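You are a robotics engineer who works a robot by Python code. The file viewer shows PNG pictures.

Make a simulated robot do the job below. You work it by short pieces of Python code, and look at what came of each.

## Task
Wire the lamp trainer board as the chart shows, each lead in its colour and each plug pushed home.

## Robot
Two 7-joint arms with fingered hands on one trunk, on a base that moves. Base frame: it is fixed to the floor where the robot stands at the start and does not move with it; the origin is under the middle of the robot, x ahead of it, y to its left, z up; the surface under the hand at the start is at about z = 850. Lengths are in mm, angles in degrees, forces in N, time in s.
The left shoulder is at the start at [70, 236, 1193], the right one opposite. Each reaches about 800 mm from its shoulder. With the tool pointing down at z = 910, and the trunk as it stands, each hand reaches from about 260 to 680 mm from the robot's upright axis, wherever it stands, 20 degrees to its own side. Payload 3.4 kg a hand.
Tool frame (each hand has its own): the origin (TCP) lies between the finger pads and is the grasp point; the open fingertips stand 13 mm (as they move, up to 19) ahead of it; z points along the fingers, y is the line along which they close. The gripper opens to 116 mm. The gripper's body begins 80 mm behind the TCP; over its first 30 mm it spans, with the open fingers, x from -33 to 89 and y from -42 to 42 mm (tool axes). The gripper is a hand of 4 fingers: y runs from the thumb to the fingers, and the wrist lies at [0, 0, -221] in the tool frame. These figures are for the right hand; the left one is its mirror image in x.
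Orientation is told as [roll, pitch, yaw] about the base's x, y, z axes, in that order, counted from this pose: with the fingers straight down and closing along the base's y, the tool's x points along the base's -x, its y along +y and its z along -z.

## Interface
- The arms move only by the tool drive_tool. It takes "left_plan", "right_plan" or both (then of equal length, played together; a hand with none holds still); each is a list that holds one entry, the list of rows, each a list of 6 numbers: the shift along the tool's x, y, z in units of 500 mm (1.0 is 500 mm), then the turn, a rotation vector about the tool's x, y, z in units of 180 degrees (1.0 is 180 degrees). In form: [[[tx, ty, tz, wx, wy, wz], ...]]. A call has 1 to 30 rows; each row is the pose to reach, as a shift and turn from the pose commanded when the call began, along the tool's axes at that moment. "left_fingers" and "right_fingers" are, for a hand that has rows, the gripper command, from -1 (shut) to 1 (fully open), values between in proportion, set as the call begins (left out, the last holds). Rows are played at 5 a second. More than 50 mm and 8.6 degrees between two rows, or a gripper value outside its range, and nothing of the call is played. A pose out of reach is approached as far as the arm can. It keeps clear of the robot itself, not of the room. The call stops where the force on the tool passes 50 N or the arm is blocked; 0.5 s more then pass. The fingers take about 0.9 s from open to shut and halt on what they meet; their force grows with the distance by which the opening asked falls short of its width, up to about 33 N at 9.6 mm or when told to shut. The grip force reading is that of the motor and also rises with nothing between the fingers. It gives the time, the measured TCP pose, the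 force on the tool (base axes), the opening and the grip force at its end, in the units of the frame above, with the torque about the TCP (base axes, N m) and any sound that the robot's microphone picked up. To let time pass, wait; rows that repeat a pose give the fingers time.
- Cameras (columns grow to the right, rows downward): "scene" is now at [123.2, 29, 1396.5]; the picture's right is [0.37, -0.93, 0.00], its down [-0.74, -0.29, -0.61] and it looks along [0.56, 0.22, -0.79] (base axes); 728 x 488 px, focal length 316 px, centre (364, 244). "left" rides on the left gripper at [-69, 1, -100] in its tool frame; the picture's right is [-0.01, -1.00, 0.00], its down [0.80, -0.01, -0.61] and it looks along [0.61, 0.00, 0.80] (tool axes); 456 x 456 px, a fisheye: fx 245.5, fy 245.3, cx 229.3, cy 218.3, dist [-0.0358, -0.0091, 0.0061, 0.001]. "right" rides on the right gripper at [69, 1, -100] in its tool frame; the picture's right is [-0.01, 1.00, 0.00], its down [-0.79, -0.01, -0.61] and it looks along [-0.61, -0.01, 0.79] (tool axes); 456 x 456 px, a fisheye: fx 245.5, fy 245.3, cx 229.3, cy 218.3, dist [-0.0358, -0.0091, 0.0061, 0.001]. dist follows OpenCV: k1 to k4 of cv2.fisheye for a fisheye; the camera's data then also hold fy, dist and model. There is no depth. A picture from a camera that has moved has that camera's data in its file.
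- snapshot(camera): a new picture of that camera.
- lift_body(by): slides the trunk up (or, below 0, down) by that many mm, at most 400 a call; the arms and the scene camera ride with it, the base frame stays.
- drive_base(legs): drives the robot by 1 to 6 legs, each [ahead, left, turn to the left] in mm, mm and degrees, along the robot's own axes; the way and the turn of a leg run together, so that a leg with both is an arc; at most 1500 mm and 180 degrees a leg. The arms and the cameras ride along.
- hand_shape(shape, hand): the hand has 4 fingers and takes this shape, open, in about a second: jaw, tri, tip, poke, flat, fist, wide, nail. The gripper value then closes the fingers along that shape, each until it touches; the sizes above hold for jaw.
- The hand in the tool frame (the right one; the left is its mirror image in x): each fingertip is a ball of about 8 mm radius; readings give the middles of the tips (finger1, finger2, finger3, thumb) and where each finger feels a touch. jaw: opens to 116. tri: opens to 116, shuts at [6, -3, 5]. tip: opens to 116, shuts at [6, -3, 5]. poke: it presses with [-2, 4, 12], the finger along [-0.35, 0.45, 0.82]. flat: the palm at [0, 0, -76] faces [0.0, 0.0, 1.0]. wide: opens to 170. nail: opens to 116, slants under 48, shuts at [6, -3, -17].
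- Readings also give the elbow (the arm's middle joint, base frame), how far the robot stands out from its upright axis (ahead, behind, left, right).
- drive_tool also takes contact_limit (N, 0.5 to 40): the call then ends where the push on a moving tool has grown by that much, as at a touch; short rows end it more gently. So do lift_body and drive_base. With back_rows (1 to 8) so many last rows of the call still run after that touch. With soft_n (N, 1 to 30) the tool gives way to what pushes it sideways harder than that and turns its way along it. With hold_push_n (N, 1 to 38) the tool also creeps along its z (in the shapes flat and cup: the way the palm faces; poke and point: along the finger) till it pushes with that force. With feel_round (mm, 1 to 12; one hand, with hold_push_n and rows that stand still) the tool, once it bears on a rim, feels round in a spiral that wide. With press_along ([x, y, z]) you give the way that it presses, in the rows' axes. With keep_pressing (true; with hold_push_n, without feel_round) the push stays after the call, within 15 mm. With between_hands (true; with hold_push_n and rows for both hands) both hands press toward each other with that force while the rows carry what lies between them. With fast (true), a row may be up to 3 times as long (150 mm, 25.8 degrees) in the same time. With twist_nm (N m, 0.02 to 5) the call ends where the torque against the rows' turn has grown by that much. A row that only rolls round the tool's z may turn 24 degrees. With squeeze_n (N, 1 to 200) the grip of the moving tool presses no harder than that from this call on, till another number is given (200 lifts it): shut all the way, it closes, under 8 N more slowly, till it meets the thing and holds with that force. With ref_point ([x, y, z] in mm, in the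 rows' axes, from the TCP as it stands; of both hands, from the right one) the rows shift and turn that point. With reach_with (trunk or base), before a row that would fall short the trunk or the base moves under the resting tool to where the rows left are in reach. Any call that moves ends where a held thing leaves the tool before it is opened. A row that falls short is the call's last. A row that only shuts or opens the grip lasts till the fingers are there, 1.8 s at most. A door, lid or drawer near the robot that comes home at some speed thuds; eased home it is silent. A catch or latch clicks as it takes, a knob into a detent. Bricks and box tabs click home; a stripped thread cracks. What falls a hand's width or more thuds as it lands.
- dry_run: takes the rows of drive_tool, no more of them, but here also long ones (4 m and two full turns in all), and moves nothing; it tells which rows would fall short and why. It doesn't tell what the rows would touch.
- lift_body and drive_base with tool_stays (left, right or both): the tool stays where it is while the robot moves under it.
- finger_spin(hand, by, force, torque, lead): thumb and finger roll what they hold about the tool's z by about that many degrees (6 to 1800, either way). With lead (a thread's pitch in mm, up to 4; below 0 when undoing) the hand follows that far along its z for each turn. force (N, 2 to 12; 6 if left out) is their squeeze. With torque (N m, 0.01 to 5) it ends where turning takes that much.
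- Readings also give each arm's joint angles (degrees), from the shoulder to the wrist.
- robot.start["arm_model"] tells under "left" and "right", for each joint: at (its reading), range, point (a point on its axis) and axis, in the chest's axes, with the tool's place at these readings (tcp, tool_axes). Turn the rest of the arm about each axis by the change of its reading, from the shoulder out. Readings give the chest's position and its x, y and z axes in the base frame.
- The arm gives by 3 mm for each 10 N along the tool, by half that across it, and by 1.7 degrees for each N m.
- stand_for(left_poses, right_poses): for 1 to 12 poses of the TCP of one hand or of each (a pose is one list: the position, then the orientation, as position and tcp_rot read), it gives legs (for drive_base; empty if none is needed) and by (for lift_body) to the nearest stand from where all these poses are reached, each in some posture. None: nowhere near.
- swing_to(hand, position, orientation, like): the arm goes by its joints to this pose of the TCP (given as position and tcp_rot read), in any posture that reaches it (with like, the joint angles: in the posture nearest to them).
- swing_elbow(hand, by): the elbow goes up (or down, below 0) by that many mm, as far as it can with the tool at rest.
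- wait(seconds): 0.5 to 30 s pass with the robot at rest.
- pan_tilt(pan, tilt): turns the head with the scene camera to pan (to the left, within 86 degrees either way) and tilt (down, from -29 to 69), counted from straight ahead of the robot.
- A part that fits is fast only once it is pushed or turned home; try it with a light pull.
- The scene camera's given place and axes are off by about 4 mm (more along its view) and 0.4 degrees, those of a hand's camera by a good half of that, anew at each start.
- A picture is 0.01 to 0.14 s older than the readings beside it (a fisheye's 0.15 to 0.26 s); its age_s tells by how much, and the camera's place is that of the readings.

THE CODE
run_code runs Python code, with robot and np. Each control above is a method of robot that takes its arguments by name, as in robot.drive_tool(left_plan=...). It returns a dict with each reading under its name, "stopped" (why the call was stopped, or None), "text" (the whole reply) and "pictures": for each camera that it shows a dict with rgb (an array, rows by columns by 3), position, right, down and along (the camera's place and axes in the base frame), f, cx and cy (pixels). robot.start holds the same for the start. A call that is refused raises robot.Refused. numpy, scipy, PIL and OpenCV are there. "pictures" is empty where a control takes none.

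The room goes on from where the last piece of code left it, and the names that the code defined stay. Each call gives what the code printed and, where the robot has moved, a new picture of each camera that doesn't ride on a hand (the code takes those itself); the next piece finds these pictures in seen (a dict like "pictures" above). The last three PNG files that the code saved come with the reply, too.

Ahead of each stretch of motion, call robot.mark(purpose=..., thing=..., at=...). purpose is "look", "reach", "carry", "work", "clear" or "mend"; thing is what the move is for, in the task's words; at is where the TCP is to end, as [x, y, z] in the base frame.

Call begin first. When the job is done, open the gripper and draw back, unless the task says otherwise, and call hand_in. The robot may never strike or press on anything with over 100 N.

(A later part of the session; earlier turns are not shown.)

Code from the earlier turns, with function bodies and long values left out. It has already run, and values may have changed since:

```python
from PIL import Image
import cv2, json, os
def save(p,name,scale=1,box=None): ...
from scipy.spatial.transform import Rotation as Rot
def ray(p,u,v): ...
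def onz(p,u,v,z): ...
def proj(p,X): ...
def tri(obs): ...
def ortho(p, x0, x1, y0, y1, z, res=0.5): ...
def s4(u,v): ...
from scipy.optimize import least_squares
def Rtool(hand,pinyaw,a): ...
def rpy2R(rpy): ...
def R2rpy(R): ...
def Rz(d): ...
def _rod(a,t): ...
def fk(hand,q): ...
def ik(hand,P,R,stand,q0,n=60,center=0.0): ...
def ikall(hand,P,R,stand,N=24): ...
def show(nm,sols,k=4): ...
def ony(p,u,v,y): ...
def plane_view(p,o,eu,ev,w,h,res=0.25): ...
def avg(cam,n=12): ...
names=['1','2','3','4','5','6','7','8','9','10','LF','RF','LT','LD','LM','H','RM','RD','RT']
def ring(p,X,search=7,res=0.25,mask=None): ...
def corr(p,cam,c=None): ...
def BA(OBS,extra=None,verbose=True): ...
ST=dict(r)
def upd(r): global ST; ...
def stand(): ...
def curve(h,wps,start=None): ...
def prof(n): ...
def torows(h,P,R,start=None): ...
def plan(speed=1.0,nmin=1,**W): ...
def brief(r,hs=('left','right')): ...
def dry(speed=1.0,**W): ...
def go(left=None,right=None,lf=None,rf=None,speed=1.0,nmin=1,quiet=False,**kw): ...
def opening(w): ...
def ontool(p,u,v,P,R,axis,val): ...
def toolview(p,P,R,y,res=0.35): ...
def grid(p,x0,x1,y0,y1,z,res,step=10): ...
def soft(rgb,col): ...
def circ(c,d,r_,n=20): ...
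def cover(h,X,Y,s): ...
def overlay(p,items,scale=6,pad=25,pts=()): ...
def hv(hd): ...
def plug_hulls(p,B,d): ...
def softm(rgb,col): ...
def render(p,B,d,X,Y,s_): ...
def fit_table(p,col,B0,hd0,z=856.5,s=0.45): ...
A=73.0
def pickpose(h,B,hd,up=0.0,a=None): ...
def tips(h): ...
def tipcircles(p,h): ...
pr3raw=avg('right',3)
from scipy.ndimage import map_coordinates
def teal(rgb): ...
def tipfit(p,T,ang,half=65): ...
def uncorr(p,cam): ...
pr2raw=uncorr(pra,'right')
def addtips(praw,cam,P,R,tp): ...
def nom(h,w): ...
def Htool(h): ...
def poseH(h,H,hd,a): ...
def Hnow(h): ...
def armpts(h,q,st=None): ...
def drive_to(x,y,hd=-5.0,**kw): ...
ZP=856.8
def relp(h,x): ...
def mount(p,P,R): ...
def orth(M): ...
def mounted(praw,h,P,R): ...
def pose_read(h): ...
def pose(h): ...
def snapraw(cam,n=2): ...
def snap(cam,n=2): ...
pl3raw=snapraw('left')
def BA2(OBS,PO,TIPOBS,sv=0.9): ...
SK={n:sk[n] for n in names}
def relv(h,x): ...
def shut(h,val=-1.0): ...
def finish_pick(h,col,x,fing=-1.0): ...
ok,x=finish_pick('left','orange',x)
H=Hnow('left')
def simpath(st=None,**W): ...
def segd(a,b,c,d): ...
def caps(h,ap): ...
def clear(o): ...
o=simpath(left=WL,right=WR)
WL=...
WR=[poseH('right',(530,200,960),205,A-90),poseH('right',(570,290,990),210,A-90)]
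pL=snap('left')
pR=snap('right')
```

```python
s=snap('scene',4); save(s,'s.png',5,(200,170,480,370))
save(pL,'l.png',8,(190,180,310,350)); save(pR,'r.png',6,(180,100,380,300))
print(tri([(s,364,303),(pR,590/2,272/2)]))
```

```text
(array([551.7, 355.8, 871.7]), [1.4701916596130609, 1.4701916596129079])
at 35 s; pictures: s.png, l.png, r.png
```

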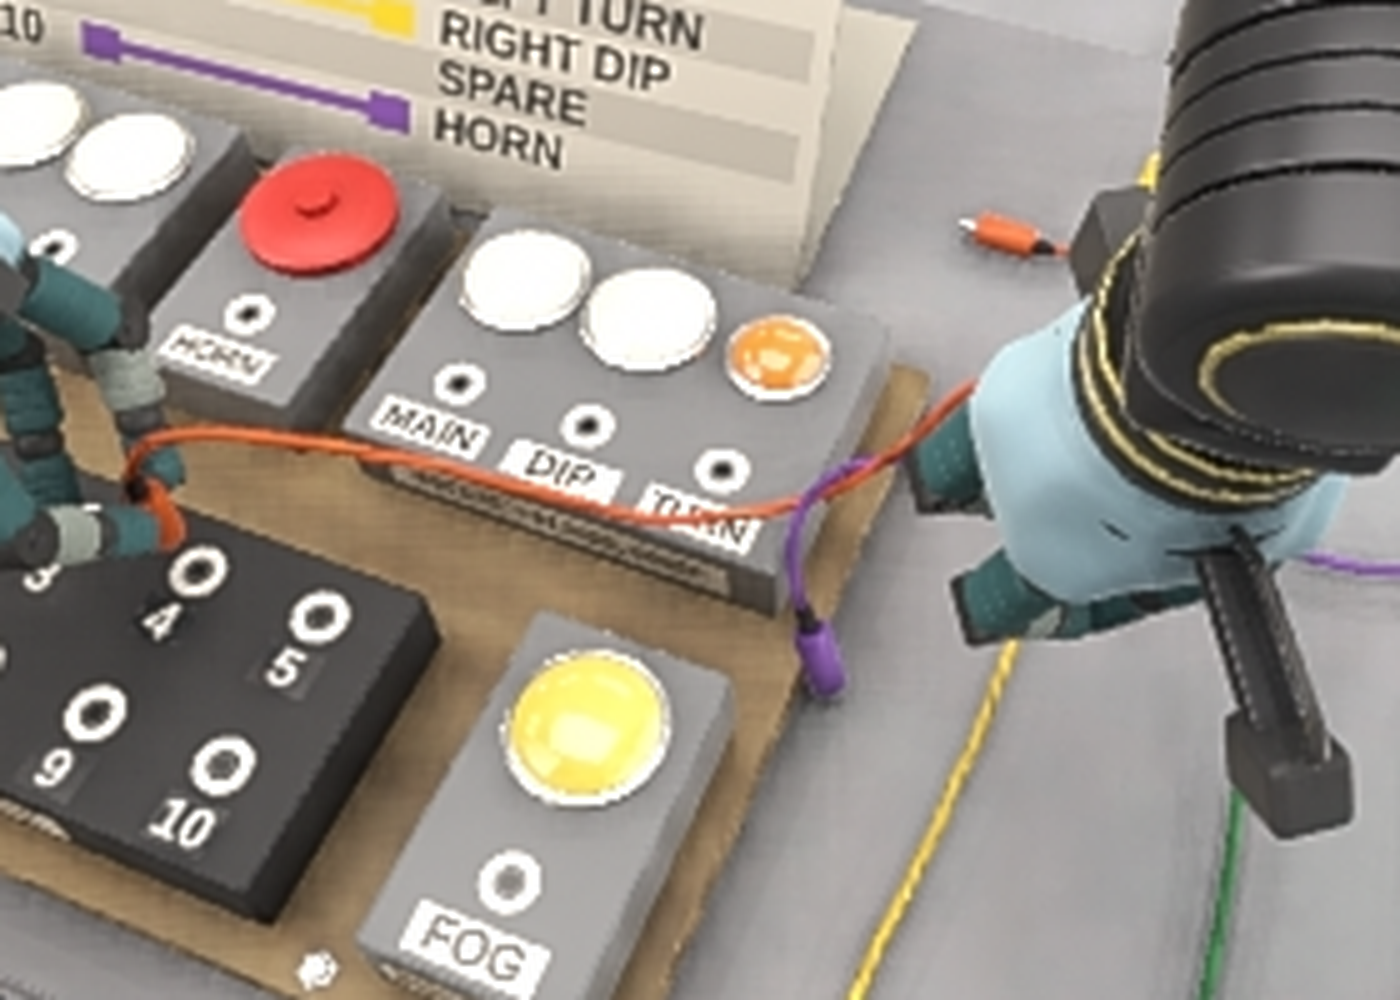

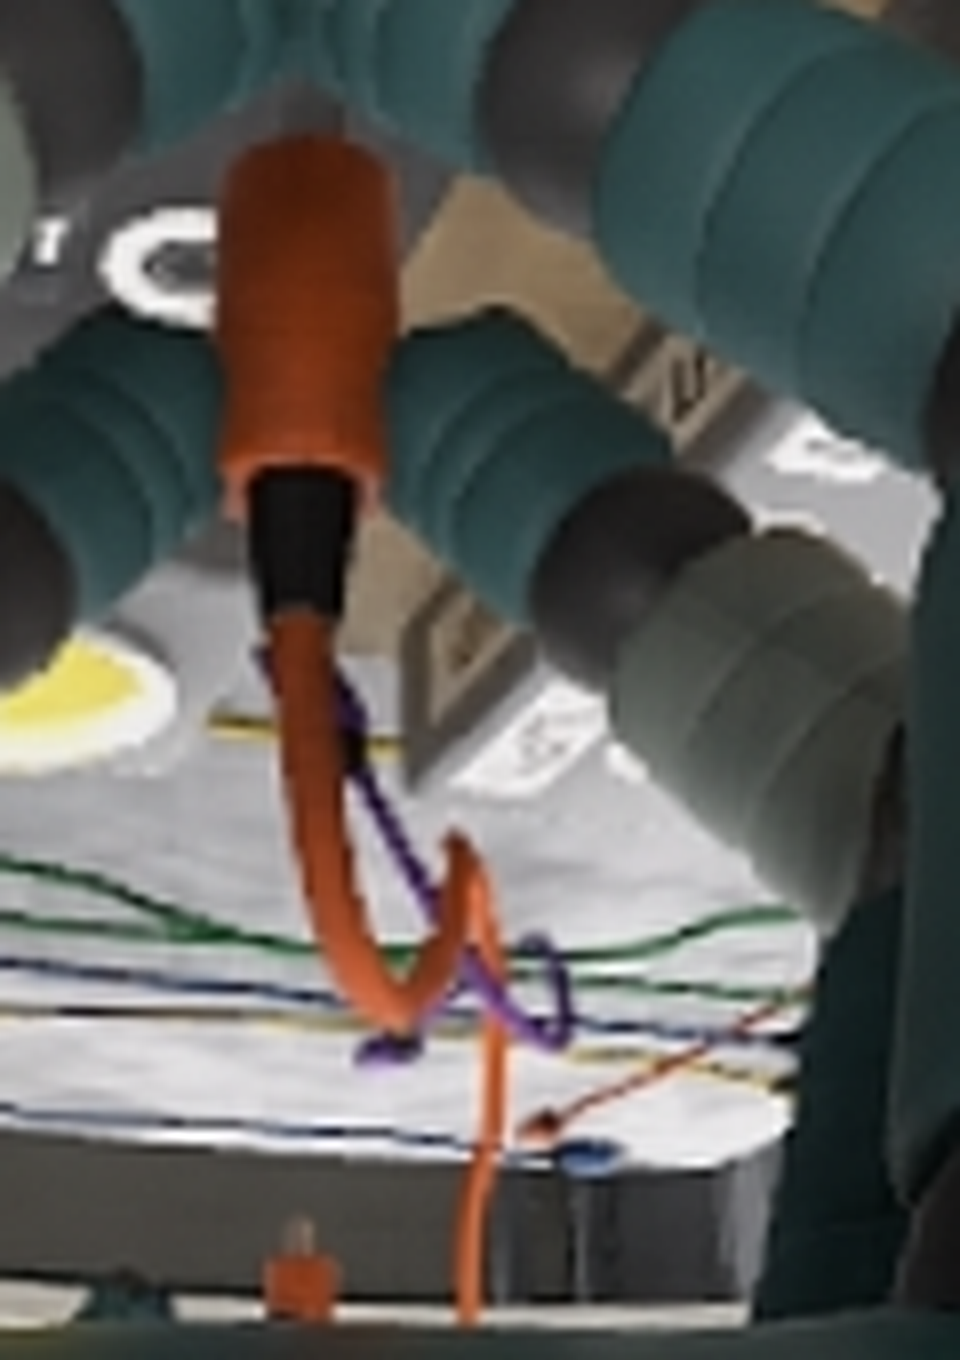

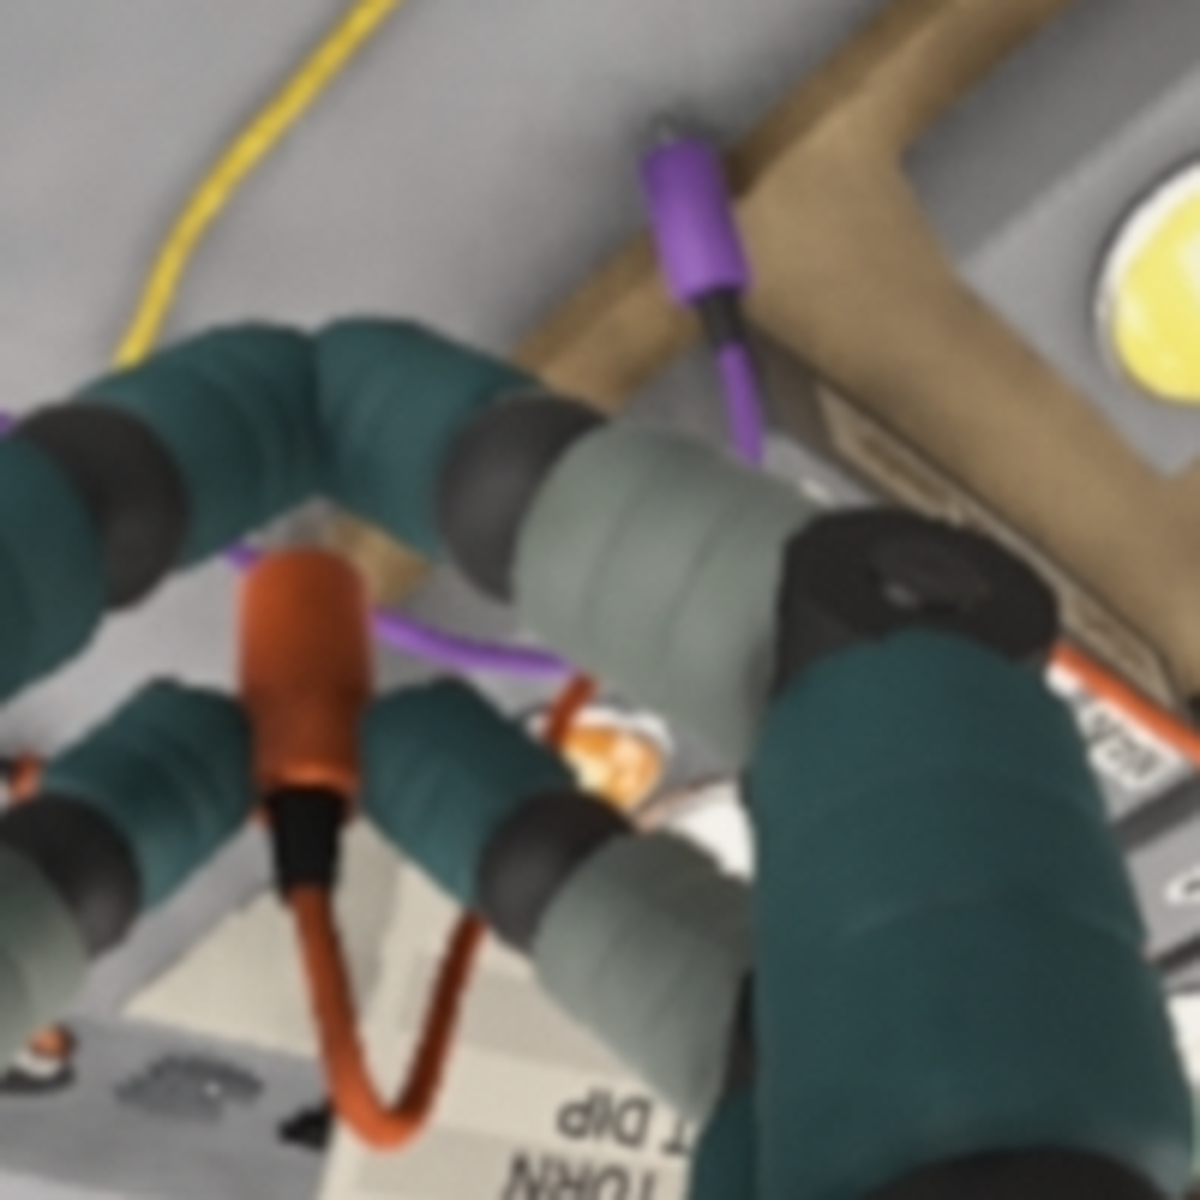

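```python
def axis_tool(h,phi,psi):
    sx=1 if h=='right' else -1; t=np.radians(90-A+phi)
    d=np.array([sx*np.sin(t),np.tan(np.radians(psi)),np.cos(t)]); n=np.array([sx*np.cos(t),0,-np.sin(t)])
    return d/np.linalg.norm(d),n
def plug_tool(h,x):
    d,n=axis_tool(h,x[1],x[2]); Hc=Htool(h)+[0,x[3],-0.8]+x[4]*n
    return Hc-x[0]*d,d
def fit_hand(p,h,col,x0=(5,0,0,0,-0.5),s=0.45,L=None):
    P,R=pose(h); x=np.array(x0,float)
    def mk(x): B,d=plug_tool(h,x); return P+R@B,R@d
    hb=plug_hulls(p,*mk(x))['body']; u0,v0=np.floor(hb.min(0)).astype(int)-9; u1,v1=np.ceil(hb.max(0)).astype(int)+9
    crop=p['rgb'][v0:v1,u0:u1]; m,hsv=soft(crop,col); Y,X=np.mgrid[v0:v1,u0:u1]
    core=cover(hb,X,Y,.3)>.99; ch=m*hsv[...,2]
    k=core&(m>0.5*np.percentile(m[core],80))
    M=np.clip(np.minimum(m/np.median(m[k]),ch/(0.7*np.median(ch[k]))),0,1)
    fing=((hsv[...,0]>160)&(hsv[...,0]<200)&(hsv[...,1]>0.25)).astype(np.uint8)
    w=1-cv2.dilate(fing,np.ones((3,3),np.uint8)).astype(float)
    w*=cover(hb,X,Y,.3)>=0
    def f(x):
        B,d=mk(x); H=plug_hulls(p,B,d); c=cover(H['body'],X,Y,s)*(1-cover(H['rel'],X,Y,s))
        return np.r_[((c-M)*w).ravel(),(x[4]+0.5)/0.8*1.5,x[3]/2]
    o=least_squares(f,x,loss='soft_l1',f_scale=.3,jac=lambda x:np.stack([(f(x+e)-f(x-e))/(2*e.sum()) for e in np.diag([.1,.4,.4,.1,.1])],1))
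    return o.x,float(np.sqrt(np.mean(o.fun**2)))
def plug_base(h,x):
    P,R=pose(h); B,d=plug_tool(h,x); return P+R@B,R@d
def board_fit(p,used=(),near=None,maxd=260,verbose=True):
    """shift (and small turn) of the board as seen from this picture"""
    obs=[]
    for n in names:
        if n in used: continue
        uv=proj(p,SK[n])[0]; v=SK[n]-p['position']
        if np.linalg.norm(v)>maxd or np.hypot(uv[0]-229,uv[1]-218)>235 or not(12<uv[1]<444 and 12<uv[0]<444): continue
        Y,sc_=ring(p,SK[n],search=6,res=.2)
        if sc_>0.80: obs.append((n,proj(p,Y)[0],sc_))
    if not obs: print('no rings'); return np.zeros(3),[]
    def f(t): return np.r_[np.concatenate([(proj(p,SK[n]+t)[0]-uv)/.6 for n,uv,_ in obs]),t/[3,3,1.0]]
    o=least_squares(f,np.zeros(3),loss='soft_l1')
    if verbose: print('board shift',o.x,[(n,round(sc_,2),np.round(proj(p,SK[n]+o.x)[0]-uv,1).tolist()) for n,uv,sc_ in obs])
    return o.x,obs
USED=[]
xl,e=fit_hand(pL,'left','orange'); print('left',xl,e)
xr,e=fit_hand(pR,'right','orange'); print('right',xr,e)
t,obs=board_fit(pL)
B,d=plug_base('left',xl); print('tip',B+36*d,'axis',np.round(d,3),'socket',SK['4']+t)
Image.fromarray(np.hstack([overlay(pL,[plug_base('left',xl)],pad=10,pts=[SK['4']+t]),overlay(pR,[plug_base('right',xr)],pad=10)])).save('a.png')
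Image.fromarray(np.hstack([overlay(s,[plug_base('left',xl)],pad=10,pts=[SK['4']]),overlay(pR,[plug_base('left',xl)],pad=10)])).save('b.png')
```

```text
left [ 4.8  3.2  0.6 -1.  -1. ] 0.12927447343973184
right [ 2.   6.8  3.  -0.4 -3.8] 0.20495202540058294
board shift [1.  0.4 0.3] [('2', 0.8, [0.0, 0.1]), ('3', 0.84, [0.1, -0.1]), ('8', 0.84, [-0.2, -0.1]), ('9', 0.88, [0.1, 0.1]), ('H', 0.82, [-0.1, -0.1])]
tip [508.3 574.  919. ] axis [-0.   0.1 -1. ] socket [511.3 573.4 900.3]
at 35 s; pictures: a.png, b.png
```

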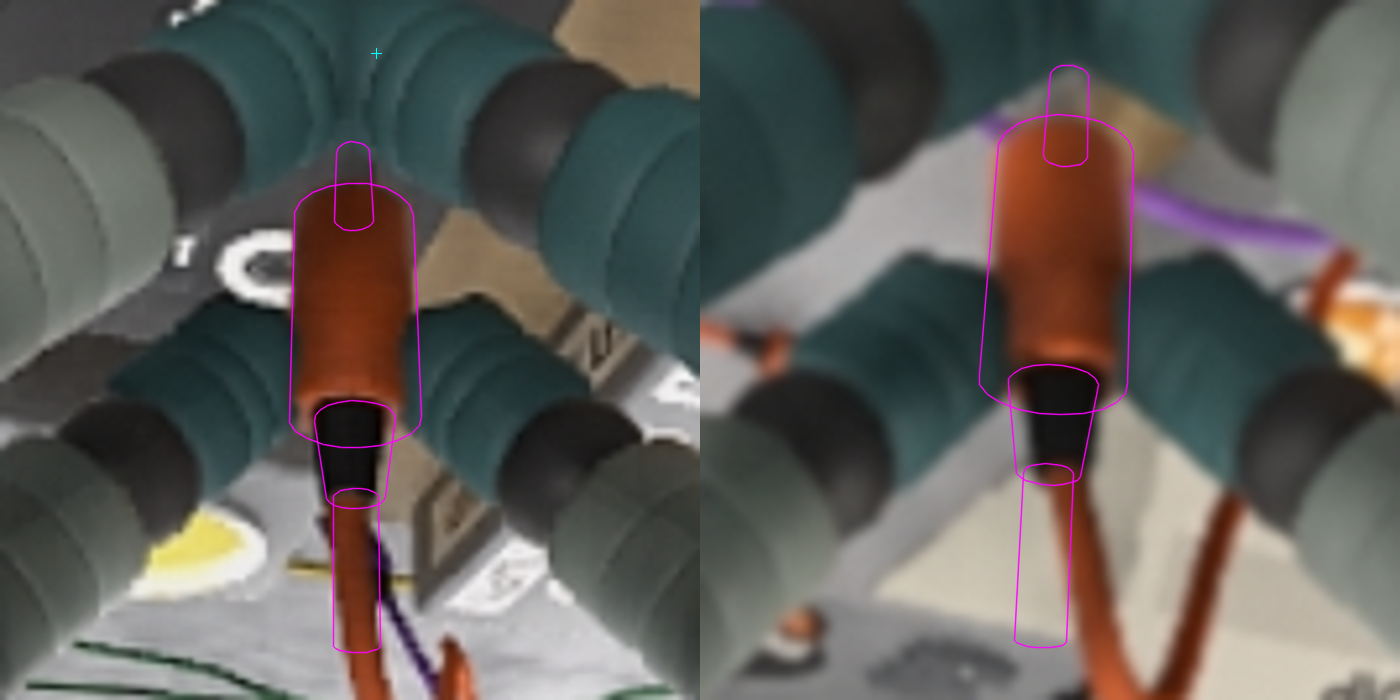

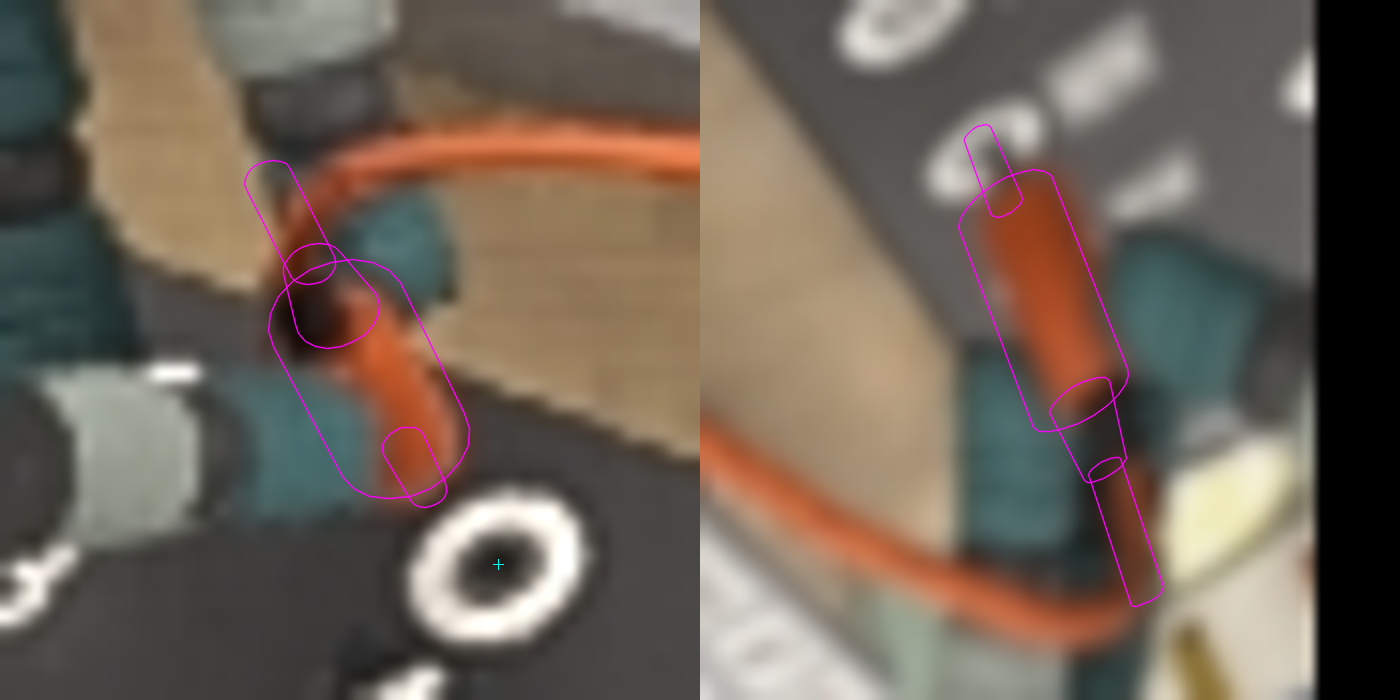

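```python
def rows3(p,col,B,d,n,dbg=False):
    """image points of: body's front edge, sleeve start, sleeve end, along the plug's middle line"""
    a=proj(p,B+36*d+7*n)[0]; b=proj(p,B-16*d+2*n)[0]; L=np.linalg.norm(b-a); e=(b-a)/L; w=np.array([-e[1],e[0]])
    ts=np.arange(0,L,.1); f=p['rgb'].astype(np.float32)
    prof_=np.mean([np.stack([map_coordinates(f[...,k],[(a+ts[:,None]*e+o*w)[:,1],(a+ts[:,None]*e+o*w)[:,0]],order=1) for k in range(3)],1) for o in (-1.5,-.5,.5,1.5)],0)
    mid=int(len(ts)*0.42); c0=prof_[mid-30:mid+30].mean(0); cv=c0-c0.mean(); cv/=np.linalg.norm(cv); ch=prof_@cv
    c=np.median(ch[mid-60:mid+60]); i=mid
    while i>0 and ch[i]>0.35*c: i-=1
    lo=ch[max(i-45,0):max(i-20,1)].mean(); hi=ch[i+25:i+50].mean(); k=i+25
    while k>0 and ch[k]>(lo+hi)/2: k-=1
    j=mid
    while j<len(ts)-1 and ch[j]>0.3*c: j+=1
    lo=ch[j+20:j+50].mean(); hi=ch[j-50:j-25].mean(); j-=25
    while j<len(ts)-1 and ch[j]>(lo+hi)/2: j+=1
    l=j+50
    while l<len(ts)-1 and ch[l]<lo+0.3*(c-lo): l+=1
    hi=ch[min(l+15,len(ts)-1):l+35].mean() if l+16<len(ts) else c; l=j+50
    while l<len(ts)-1 and ch[l]<(lo+hi)/2: l+=1
    return a+ts[[k,j,l]][:,None]*e, e
def model3(p,B,d,n,Lb,Lr): return proj(p,np.array([B+Lb*d+7*n,B+4.3*n,B-Lr*d+2.3*n]))
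up=np.array([0,0,1.])
for praw,cam,x_ in ((pl3raw,'left',(846.7,231.2,3)),(pr3raw,'right',(433.8,236.9,181)),(pr2raw,'right',(418,318,175))):
    q=corr(praw,cam); col='yellow' if x_[1]>300 else 'orange'; x_,e=fit_table(q,col,x_[:2],x_[2],z=ZP); B=np.r_[x_[:2],ZP]; d=hv(x_[2])
    m,e=rows3(q,col,B,d,up)
    o=least_squares(lambda y:(model3(q,B+y[0]*d,d,up,y[1],y[2])-m)@e,[0,26,9]); print(cam,np.round(o.x,2).tolist(),m.tolist())
def fit_hand2(p,h,col,x0=None,Lb=25.3,Lr=9.3,dn=-0.7):
    x,e0=fit_hand(p,h,col); x[[0,1,4]]=5,2,dn
    P,R=pose(h)
    def mk(x): B,d=plug_tool(h,x); return P+R@B,R@d,R@axis_tool(h,x[1],x[2])[1]
    m,e=rows3(p,col,*mk(x))
    def f(y): z=x.copy(); z[:2]=y; return (model3(p,*mk(z),Lb,Lr)-m)@e
    o=least_squares(f,x[:2]); x[:2]=o.x; return x,o.fun
print(fit_hand2(pL,'left','orange'),fit_hand2(pR,'right','orange'))
```

```text
left [-0.13, 25.43, 9.85] [[227.92124928800197, 221.2836350317004], [228.05222043884345, 257.6833994067296], [228.1094303646231, 273.58329648263526]]
right [-0.2, 25.51, 10.0] [[228.48271499173813, 221.13822968334316], [228.7413948690518, 255.9372682436407], [228.8558681480929, 271.33684277894474]]
right [-0.41, 26.44, 9.32] [[226.20084417521886, 200.29433575033687], [226.7652699725722, 230.2890256723761], [226.97222609826844, 241.2870786437905]]
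(array([ 4.7,  6.5,  0.6, -1. , -0.7]), array([-0. ,  0.6, -0.5])) (array([ 3.5,  4.7,  3. , -0.4, -0.7]), array([ 0. , -0.1,  0.1]))
at 35 s; pictures: none, as the robot has not moved
```

```python
def fit_hand2(p,h,col,Lb=25.45,Lr=9.9,dn=-0.7):
    x,e0=fit_hand(p,h,col); x[[0,1,4]]=5,2,dn
    P,R=pose(h)
    def mk(x): B,d=plug_tool(h,x); return P+R@B,R@d,R@axis_tool(h,x[1],x[2])[1]
    m,e=rows3(p,col,*mk(x))
    def f(y): z=x.copy(); z[:2]=y; return (model3(p,*mk(z),Lb,Lr)-m)@e
    o=least_squares(f,x[:2]); x[:2]=o.x
    # sideways place and skew with lean held fixed
    hb=plug_hulls(p,*mk(x)[:2])['body']; u0,v0=np.floor(hb.min(0)).astype(int)-7; u1,v1=np.ceil(hb.max(0)).astype(int)+7
    mm,hsv=soft(p['rgb'][v0:v1,u0:u1],col); Y,X=np.mgrid[v0:v1,u0:u1]
    rows=np.arange(int(m[0,1])+5,int(m[0,1])+19); cs=[]
    for v in rows:
        a=mm[v-v0]; a=np.clip(a/np.median(np.sort(a)[-14:]),0,1); cs.append((a*X[0]).sum()/a.sum() if abs(a.sum()-23)<6 else np.nan)
    cs=np.array(cs); k=np.isfinite(cs)
    g=p['rgb'].astype(float).mean(2); vr=int(round((m[1,1]+m[2,1])/2)); uc=int(round(m[1,0])); a=g[vr-2:vr+3,uc-11:uc+12].mean(0)
    a=np.clip((np.percentile(a,30)+12-a)/12,0,1); ur=(a*np.arange(uc-11,uc+12)).sum()/a.sum()
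    def f2(y):
        z=x.copy(); z[2:4]=y; B,d,n=mk(z); uv=proj(p,B+np.linspace(-10,30,9)[:,None]*d)[::-1]
        U=lambda v:np.interp(v,uv[:,1],uv[:,0])
        return np.r_[(U(rows[k])-cs[k])/1.0,(U(vr)-ur)/.7,y[0]/3,y[1]/3]
    o2=least_squares(f2,[0,0]); x[2:4]=o2.x
    return x,np.r_[o.fun,k.sum()]
xl,e=fit_hand2(pL,'left','orange'); print(xl,e); print(fit_hand2(pR,'right','orange'))
LTIP=35.5
def tip_pose(h,x,tip,hd,lean,skew=True):
    """hand pose that puts the pin's tip at `tip`; lean = tilt of the hand toward its camera side"""
    R=Rtool(h,hd,-lean); B,d=plug_tool(h,x)
    if skew:
        dd=R@d; y=R[:,1]; R=Rot.from_rotvec(np.cross(y,[0,0,1])*-np.arcsin(dd@y)*np.sign(1)).as_matrix()@R
        if abs((R@d)@y)>abs(dd@y): R=Rot.from_rotvec(np.cross(y,[0,0,1])*2*np.arcsin(dd@y)).as_matrix()@R
    return np.array(tip)-R@(B+LTIP*d),R
def tip_now(h,x): B,d=plug_base(h,x); return B+LTIP*d
S=SK['4']+t
robot.mark(purpose="work", thing="orange plug into fuse 4", at=list(map(float,tip_pose('left',xl,S-[0,0,10],102,18)[0])))
r=go(left=[tip_pose('left',xl,S+[0,0,4],102,20)],nmin=2)
pL=snap('left'); xl,e=fit_hand2(pL,'left','orange'); t,obs=board_fit(pL); S=SK['4']+t
print(xl,e,'tip-socket',tip_now('left',xl)-S,np.round(plug_base('left',xl)[1],3).tolist())
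s=snap('scene')
Image.fromarray(np.hstack([overlay(pL,[plug_base('left',xl)],pad=15,pts=[circ(S,up,10,30)]),overlay(s,[plug_base('left',xl)],pad=10,pts=[circ(S,up,10,30)])])).save('a.png')
```

```text
[ 4.6  4.5 -1.7 -0.9 -0.7] [-0.   0.1 -0.1 14. ]
(array([ 3.3,  2.9,  1.4,  0.2, -0.7]), array([ 0.1, -0.6,  0.5, 14. ]))
left [507.1, 591.8, 929.4] [1.5, 19.9, 102.6] F [-0.3, -0.3, 0.1] w 4.9 g 32.9 q [90.0, 113.0, -98.0, 132.0, 102.0, -74.0, -147.0]
t 36.1 stopped None chest [178.6, 265.2, 1176.7] ['left_touch: [-, [19.2, 7.4, 4.0], [18.4, -7.5, 3.9], -]', 'right_touch: [-, [-19.1, 6.6, 4.2], [-18.8, -7.5, 4.7], -]', "left joints allow a turn about the tool's z of: [20.0, -320.0]"]
board shift [ 1.   1.3 -0.1] [('2', 0.82, [0.0, -0.2]), ('3', 0.85, [-0.1, 0.1]), ('8', 0.85, [0.1, 0.1]), ('9', 0.86, [0.1, 0.1]), ('H', 0.82, [0.0, -0.1])]
[ 4.7  3.3 -1.1 -0.5 -0.7] [ 0.  -0.2  0.1 14. ] tip-socket [-0.  -0.8  1.9] [-0.007, 0.005, -1.0]
at 36 s; pictures: scene, a.png
```

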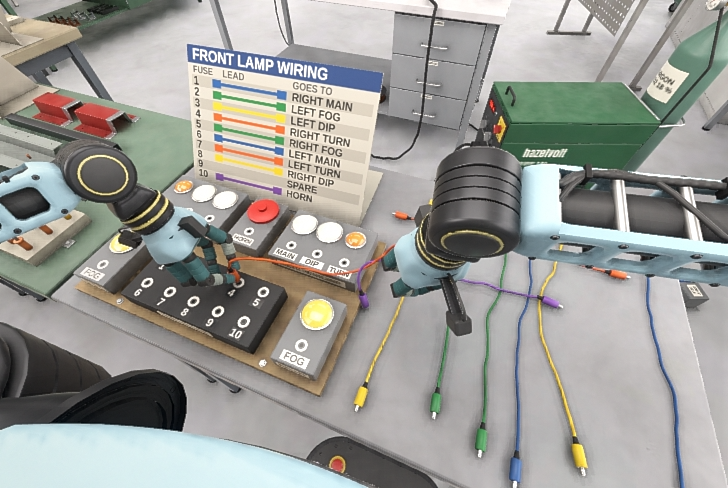

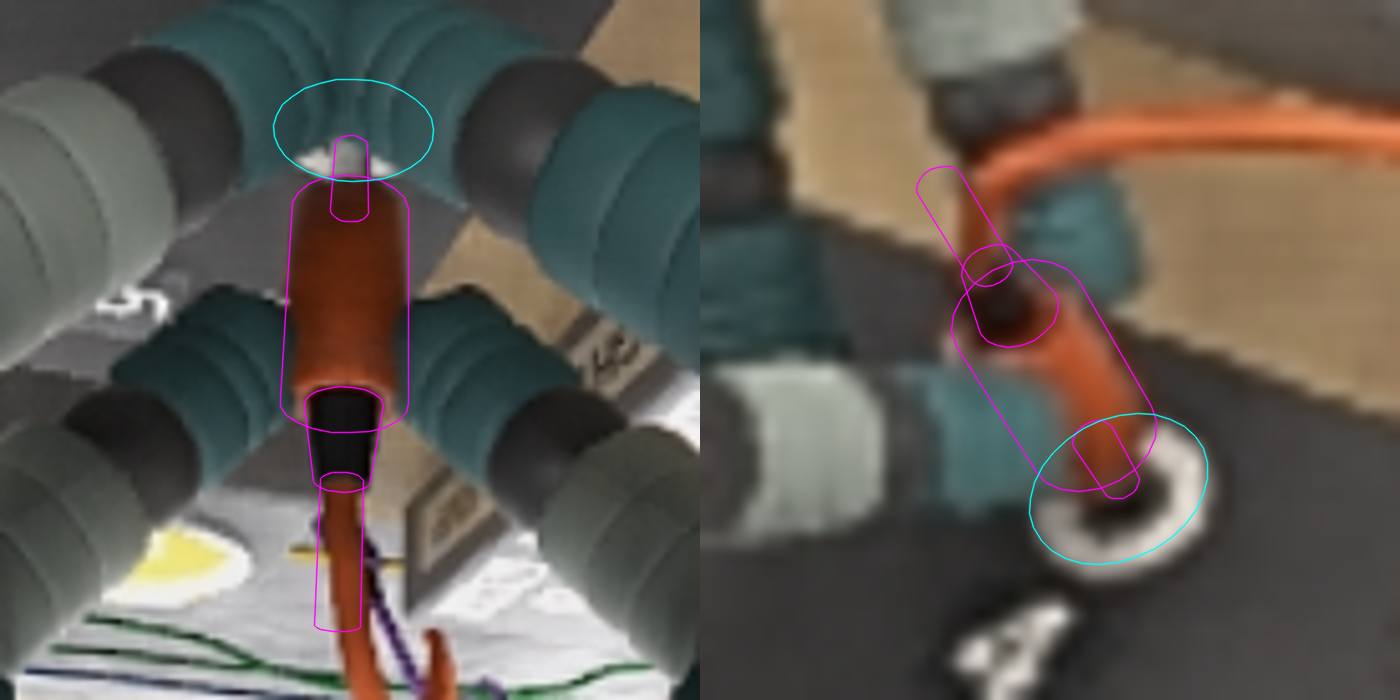

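```python
def vec_tool(h,v): return list(map(float,pose(h)[1].T@np.array(v,float)))
def rows_to(h,wps): return [torows(h,[w[0] for w in wps],[w[1] for w in wps])]
def info(h,x,S):
    print(h,'tip-socket',np.round(tip_now(h,x)-S,1),'F',ST[h+'_wrist_force'],'T',ST[h+'_ft_torque'],'tips',ST[h+'_fingertips'],'touch',ST.get(h+'_touch'))
W=[tip_pose('left',xl,S+[0,0,z],102,20) for z in (0.5,-2,-4.5,-7,-9.5,-11)]
r=upd(robot.drive_tool(left_plan=rows_to('left',W),contact_limit=6)); brief(r,['left']); 
pL=snap('left'); info('left',xl,S); print(fit_hand2(pL,'left','orange')); board_fit(pL)
s=snap('scene')
Image.fromarray(np.hstack([overlay(pL,[plug_base('left',xl)],pad=15,pts=[circ(S,up,10,30)]),overlay(s,[plug_base('left',xl)],pad=10,pts=[circ(S,up,10,30)])])).save('a.png')
```

```text
left [507.7, 591.7, 924.3] [1.5, 20.2, 102.5] F [-0.2, 0.4, 0.7] w 4.8 g 33.1 q [89.0, 113.0, -99.0, 132.0, 102.0, -72.0, -148.0]
t 37.9 stopped stopped in row 6 (left hand): the force on the tool changed by as much as was asked; the commanded pose now lies on the row's line, as far along as the tool got chest [178.4, 265.3, 1176.6] ['left_touch: [-, [19.5, 6.8, 3.9], [18.5, -7.0, 3.9], -]', 'right_touch: [-, [-19.4, 6.6, 3.9], [-19.3, -7.0, 4.1], -]', "left joints allow a turn about the tool's z of: [20.0, -320.0]", "stopped in row 6 (left hand): the force on the tool changed by as much as was asked; the commanded pose now lies on the row's line, as far along as the tool got"]
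left tip-socket [ 0.9 -1.  -3.9] F [-0.2, 0.4, 0.7] T [0.01, 0.02, -0.03] tips [[-19.5, 4.1, 4.8], [18.6, 10.9, 3.3], [18.6, -10.8, 5.0], [-19.4, -5.0, 1.8]] touch [None, [19.5, 6.8, 3.9], [18.5, -7.0, 3.9], None]
(array([ 4.8,  4. , -0.2, -0.6, -0.7]), array([ 0. , -0.3,  0.2, 14. ]))
board shift [1.1 0.9 0.9] [('3', 0.81, [-0.2, 0.2]), ('8', 0.82, [0.0, -0.1]), ('9', 0.8, [0.2, -0.2])]
at 38 s; pictures: scene, a.png
```

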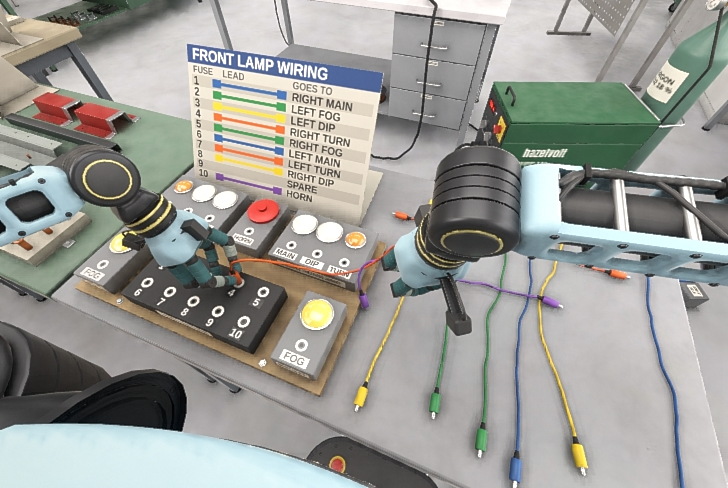

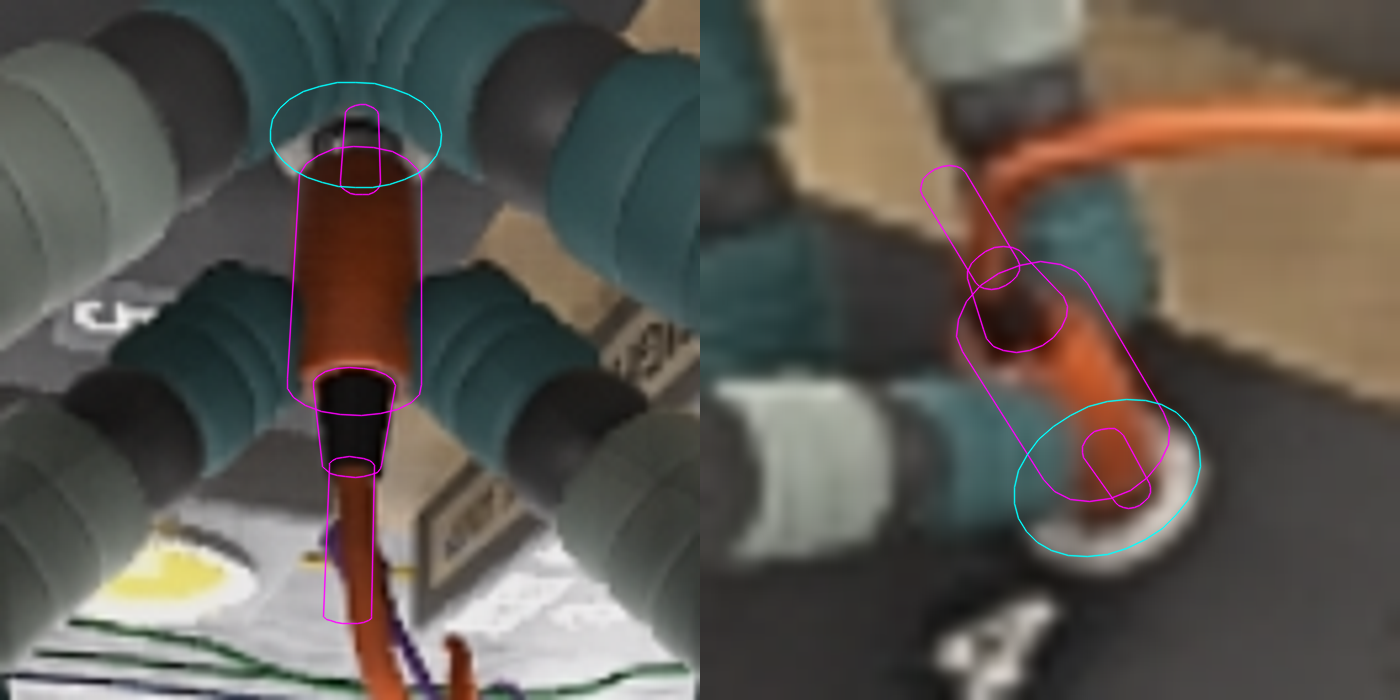

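```python
r=upd(robot.drive_tool(left_plan=[[[0]*6]*5],hold_push_n=15,press_along=vec_tool('left',[0,0,-1]))); brief(r,['left'])
pL=snap('left'); info('left',xl,S); print(fit_hand2(pL,'left','orange')); board_fit(pL)
s=snap('scene'); pR=snap('right')
Image.fromarray(np.hstack([overlay(pL,[plug_base('left',xl)],pad=15,pts=[circ(S,up,10,30)]),overlay(pR,[plug_base('left',xl)],pad=10,pts=[circ(S,up,10,30)])])).save('a.png')
```

```text
left [507.6, 592.7, 920.4] [1.3, 20.5, 102.2] F [-1.5, 0.2, 12.4] w 4.9 g 32.5 q [88.0, 113.0, -99.0, 131.0, 102.0, -71.0, -148.0]
t 39.0 stopped None chest [175.9, 265.0, 1178.2] ['left_touch: [-, [20.1, 6.9, 3.3], [19.2, -6.6, 3.1], -]', 'right_touch: [-, [-18.9, 6.9, 3.5], [-19.0, -7.0, 4.1], -]', "left joints allow a turn about the tool's z of: [20.0, -320.0]"]
left tip-socket [ 0.8 -1.3 -7.6] F [-1.5, 0.2, 12.4] T [-0.08, 0.06, 0.04] tips [[-19.5, 4.1, 4.8], [18.6, 10.9, 3.3], [18.6, -10.8, 5.0], [-19.4, -5.0, 1.8]] touch [None, [20.1, 6.9, 3.3], [19.2, -6.6, 3.1], None]
(array([ 5.1,  6.9,  0.1, -0.6, -0.7]), array([ 0. , -0.1,  0.1, 14. ]))
board shift [0.9 1.9 0.3] [('2', 0.81, [-0.0, -0.0]), ('3', 0.83, [-0.1, 0.2]), ('8', 0.84, [-0.0, -0.1]), ('9', 0.83, [0.2, -0.1])]
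at 39 s; pictures: scene, a.png
```

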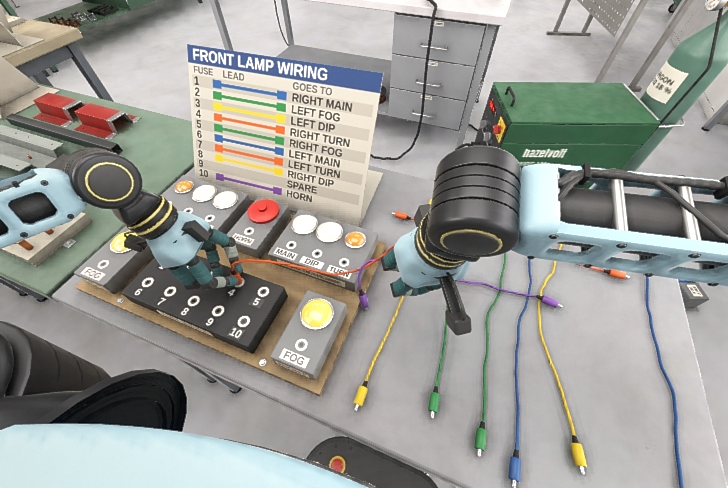

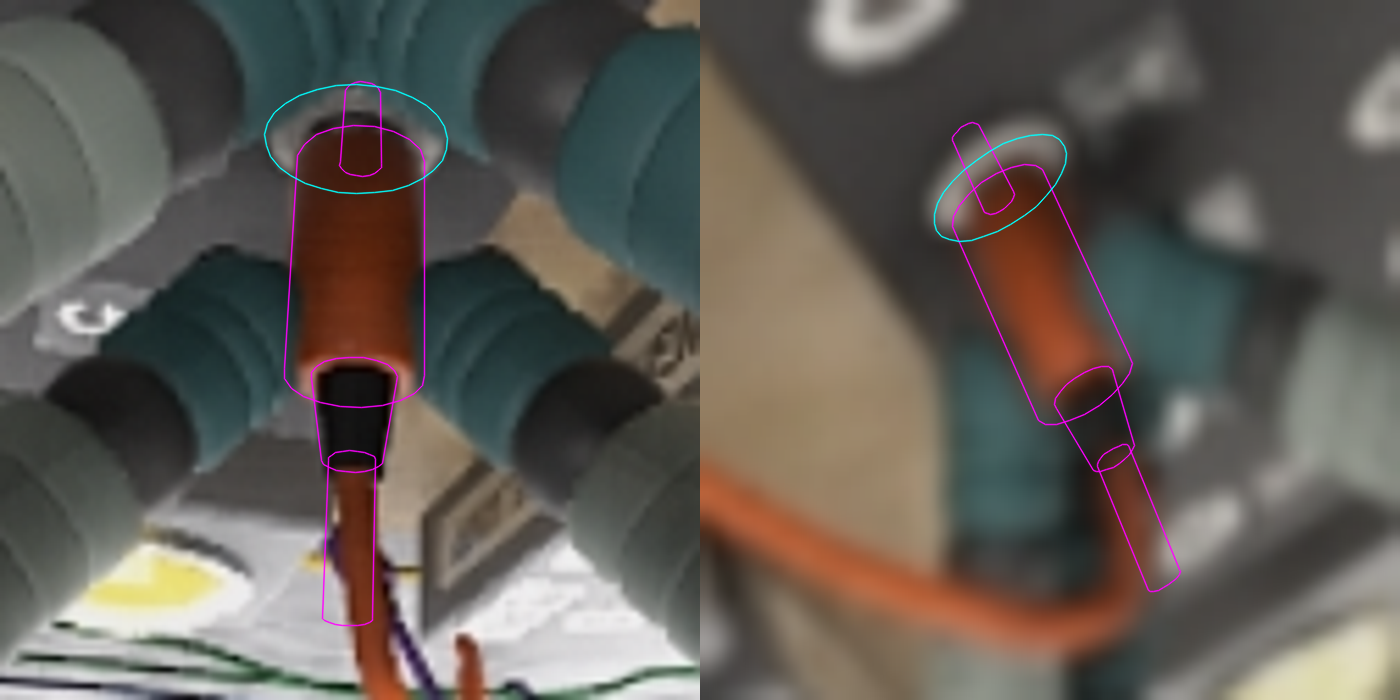

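```python
P,R=pose('left'); H=Hnow('left')
def leaned(h,dl,shift=0.0):
    P,R=pose(h); H=Hnow(h); sx=1 if h=='right' else -1
    R2=R@Rot.from_rotvec([0,np.radians(dl)*-sx,0]).as_matrix()
    c=R@np.array([sx,0,0.]); c[2]=0; c/=np.linalg.norm(c)
    return H+shift*c-R2@Htool(h),R2
def lean_of(h,R): sx=1 if h=='right' else -1; return np.degrees(np.arcsin(-(R@np.array([sx,0,0.]))[2]))
print(lean_of('left',R),lean_of('left',leaned('left',-3)[1]))
W=[leaned('left',-3*u,1.2*u) for u in (.33,.66,1,1,1,1,1,1)]
assert lean_of('left',W[-1][1])<lean_of('left',R)
r=upd(robot.drive_tool(left_plan=rows_to('left',W),hold_push_n=20,press_along=vec_tool('left',[0,0,-1]))); brief(r,['left'])
pL=snap('left'); xl2,e=fit_hand2(pL,'left','orange'); t,_=board_fit(pL); print(xl2,e); info('left',xl2,SK['4']+t); print(np.round(plug_base('left',xl2)[1],3).tolist())
s=snap('scene'); pR=snap('right')
Image.fromarray(np.hstack([overlay(pL,[plug_base('left',xl2)],pad=15,pts=[circ(SK['4']+t,up,10,30)]),overlay(pR,[plug_base('left',xl2)],pad=10,pts=[circ(S,up,10,30)])])).save('a.png')
```

```text
20.477181430000396 17.47795105085109
left [507.8, 590.8, 918.6] [1.3, 17.4, 102.5] F [0.2, -2.5, 19.0] w 5.0 g 33.3 q [88.0, 111.0, -98.0, 132.0, 99.0, -72.0, -145.0]
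t 40.8 stopped None chest [175.4, 264.6, 1177.2] ['left_touch: [-, [18.9, 6.4, 4.2], [19.7, -7.6, 3.6], -]', 'right_touch: [-, [-18.9, 6.8, 3.9], [-18.8, -7.2, 4.2], -]', "left joints allow a turn about the tool's z of: [20.0, -310.0]", 'heard: snap']
board shift [1.2 1.3 0. ] [('2', 0.81, [0.0, -0.1]), ('3', 0.82, [-0.5, 0.2]), ('8', 0.84, [-0.0, -0.5]), ('9', 0.82, [0.7, 0.5])]
[ 5.3  4.8 -0.7 -0.7 -0.7] [ 0.  -0.2  0.2 14. ]
left tip-socket [ 0.2 -0.1 -9.4] F [0.2, -2.5, 19.0] T [-0.03, 0.05, 0.04] tips [[-19.4, 3.8, 2.9], [18.6, 10.9, 3.3], [18.6, -10.8, 5.0], [-19.4, -5.0, 1.8]] touch [None, [18.9, 6.4, 4.2], [19.7, -7.6, 3.6], None]
[-0.025, 0.072, -0.997]
at 41 s; pictures: scene, a.png
```

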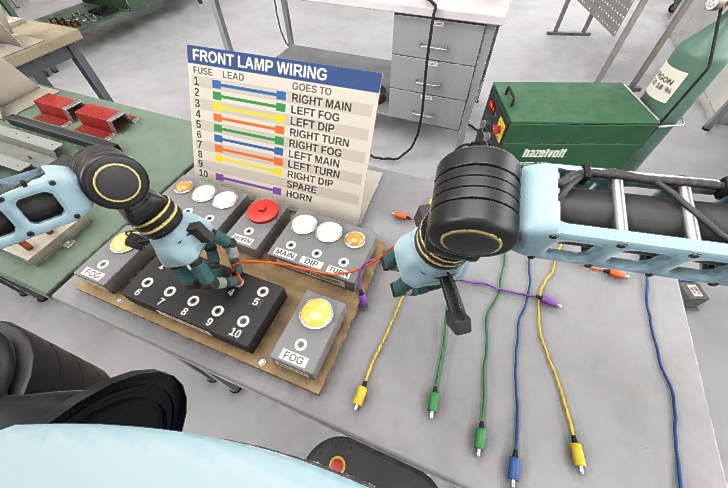

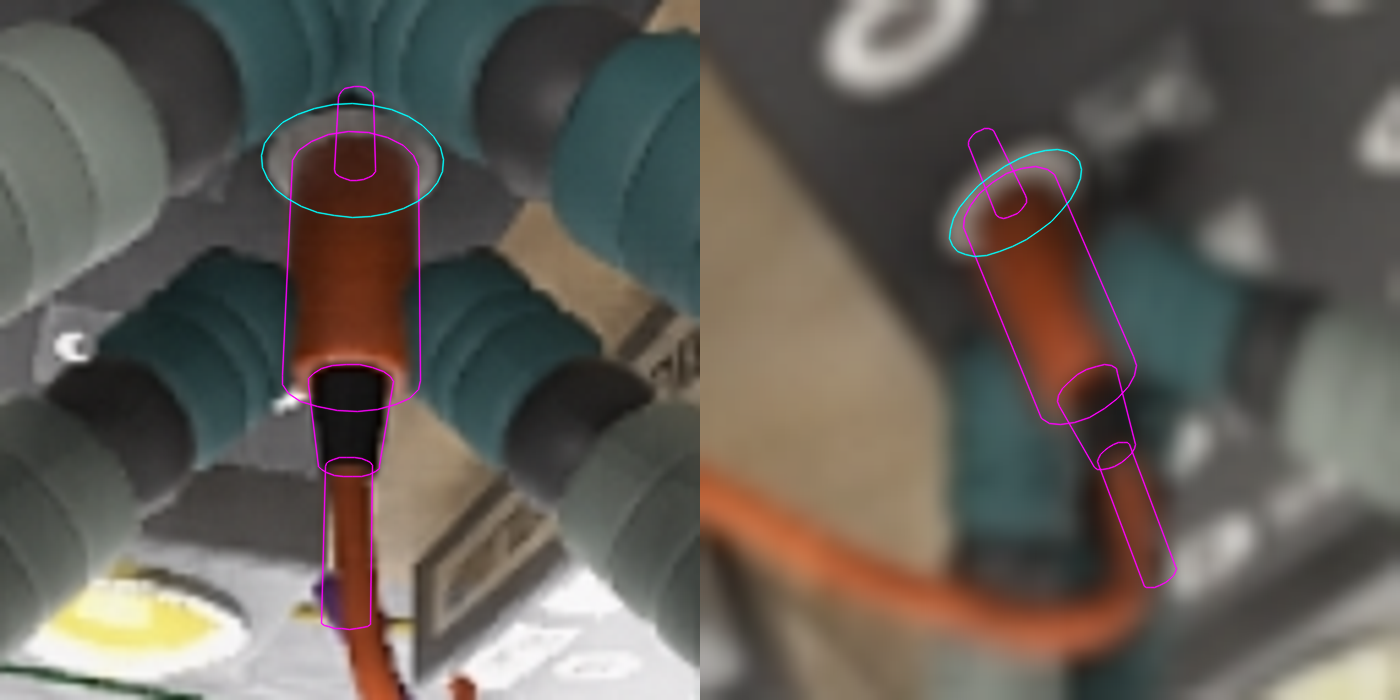

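```python
USED.append('4')
H=Hnow('left')
robot.mark(purpose="clear", thing="orange plug in fuse 4", at=[500,640,1060])
P,R=pose('left')
r=upd(robot.drive_tool(left_plan=rows_to('left',[(P+[0,0,1.5],R),(P+[0,0,4],R),(P+[0,3,22],R)]),left_fingers=opening(28)))
WL=[poseH('left',H+[0,30,80],102,-12),poseH('left',(540,640,1060),100,-5)]
WR=[poseH('right',(585,330,990),230,A-90),poseH('right',SK['RT']+[0,0,62],255,A-90)]
o=simpath(left=WL,right=WR); clear(o)
robot.mark(purpose="carry", thing="orange lead to RIGHT TURN", at=list(map(float,WR[-1][0])))
r=go(left=WL,right=WR,speed=.7)
pL=snap('left'); pR=snap('right'); save(pL,'l.png',2); save(pR,'r.png',2); s=snap('scene'); save(s,'s.png',5,(200,170,480,370))
```

```text
left max err 0.0 min margin 11 end q [  87.  102.  -68.  119.  105. -104. -145.] elbow [ 258.  769. 1190.]
right max err 0.0 min margin 22 end q [ 89.  -1. -90.  84.  88. -73. -85.] elbow [ 499.   34. 1175.]
clearance [229. 223. 218. 212. 205. 200. 196.]
left [537.0, 657.7, 1060.2] [0.0, 4.9, 100.3] F [-0.1, -0.1, 0.0] w 28.3 g 0.1 q [93.0, 102.0, -72.0, 121.0, 104.0, -105.0, -144.0]
right [598.6, 391.5, 962.7] [0.0, -16.7, 75.0] F [-0.4, -0.8, -0.4] w 2.6 g 33.0 q [89.0, -1.0, -90.0, 84.0, 88.0, -73.0, -84.0]
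t 44.5 stopped None chest [179.2, 266.7, 1177.0] ['right_touch: [-, [-19.4, 6.8, 4.4], [-19.0, -7.1, 3.9], -]', "left joints allow a turn about the tool's z of: [20.0, -310.0]", "right joints allow a turn about the tool's z of: [260.0, -80.0]"]
at 45 s; pictures: scene, l.png, r.png, s.png
```

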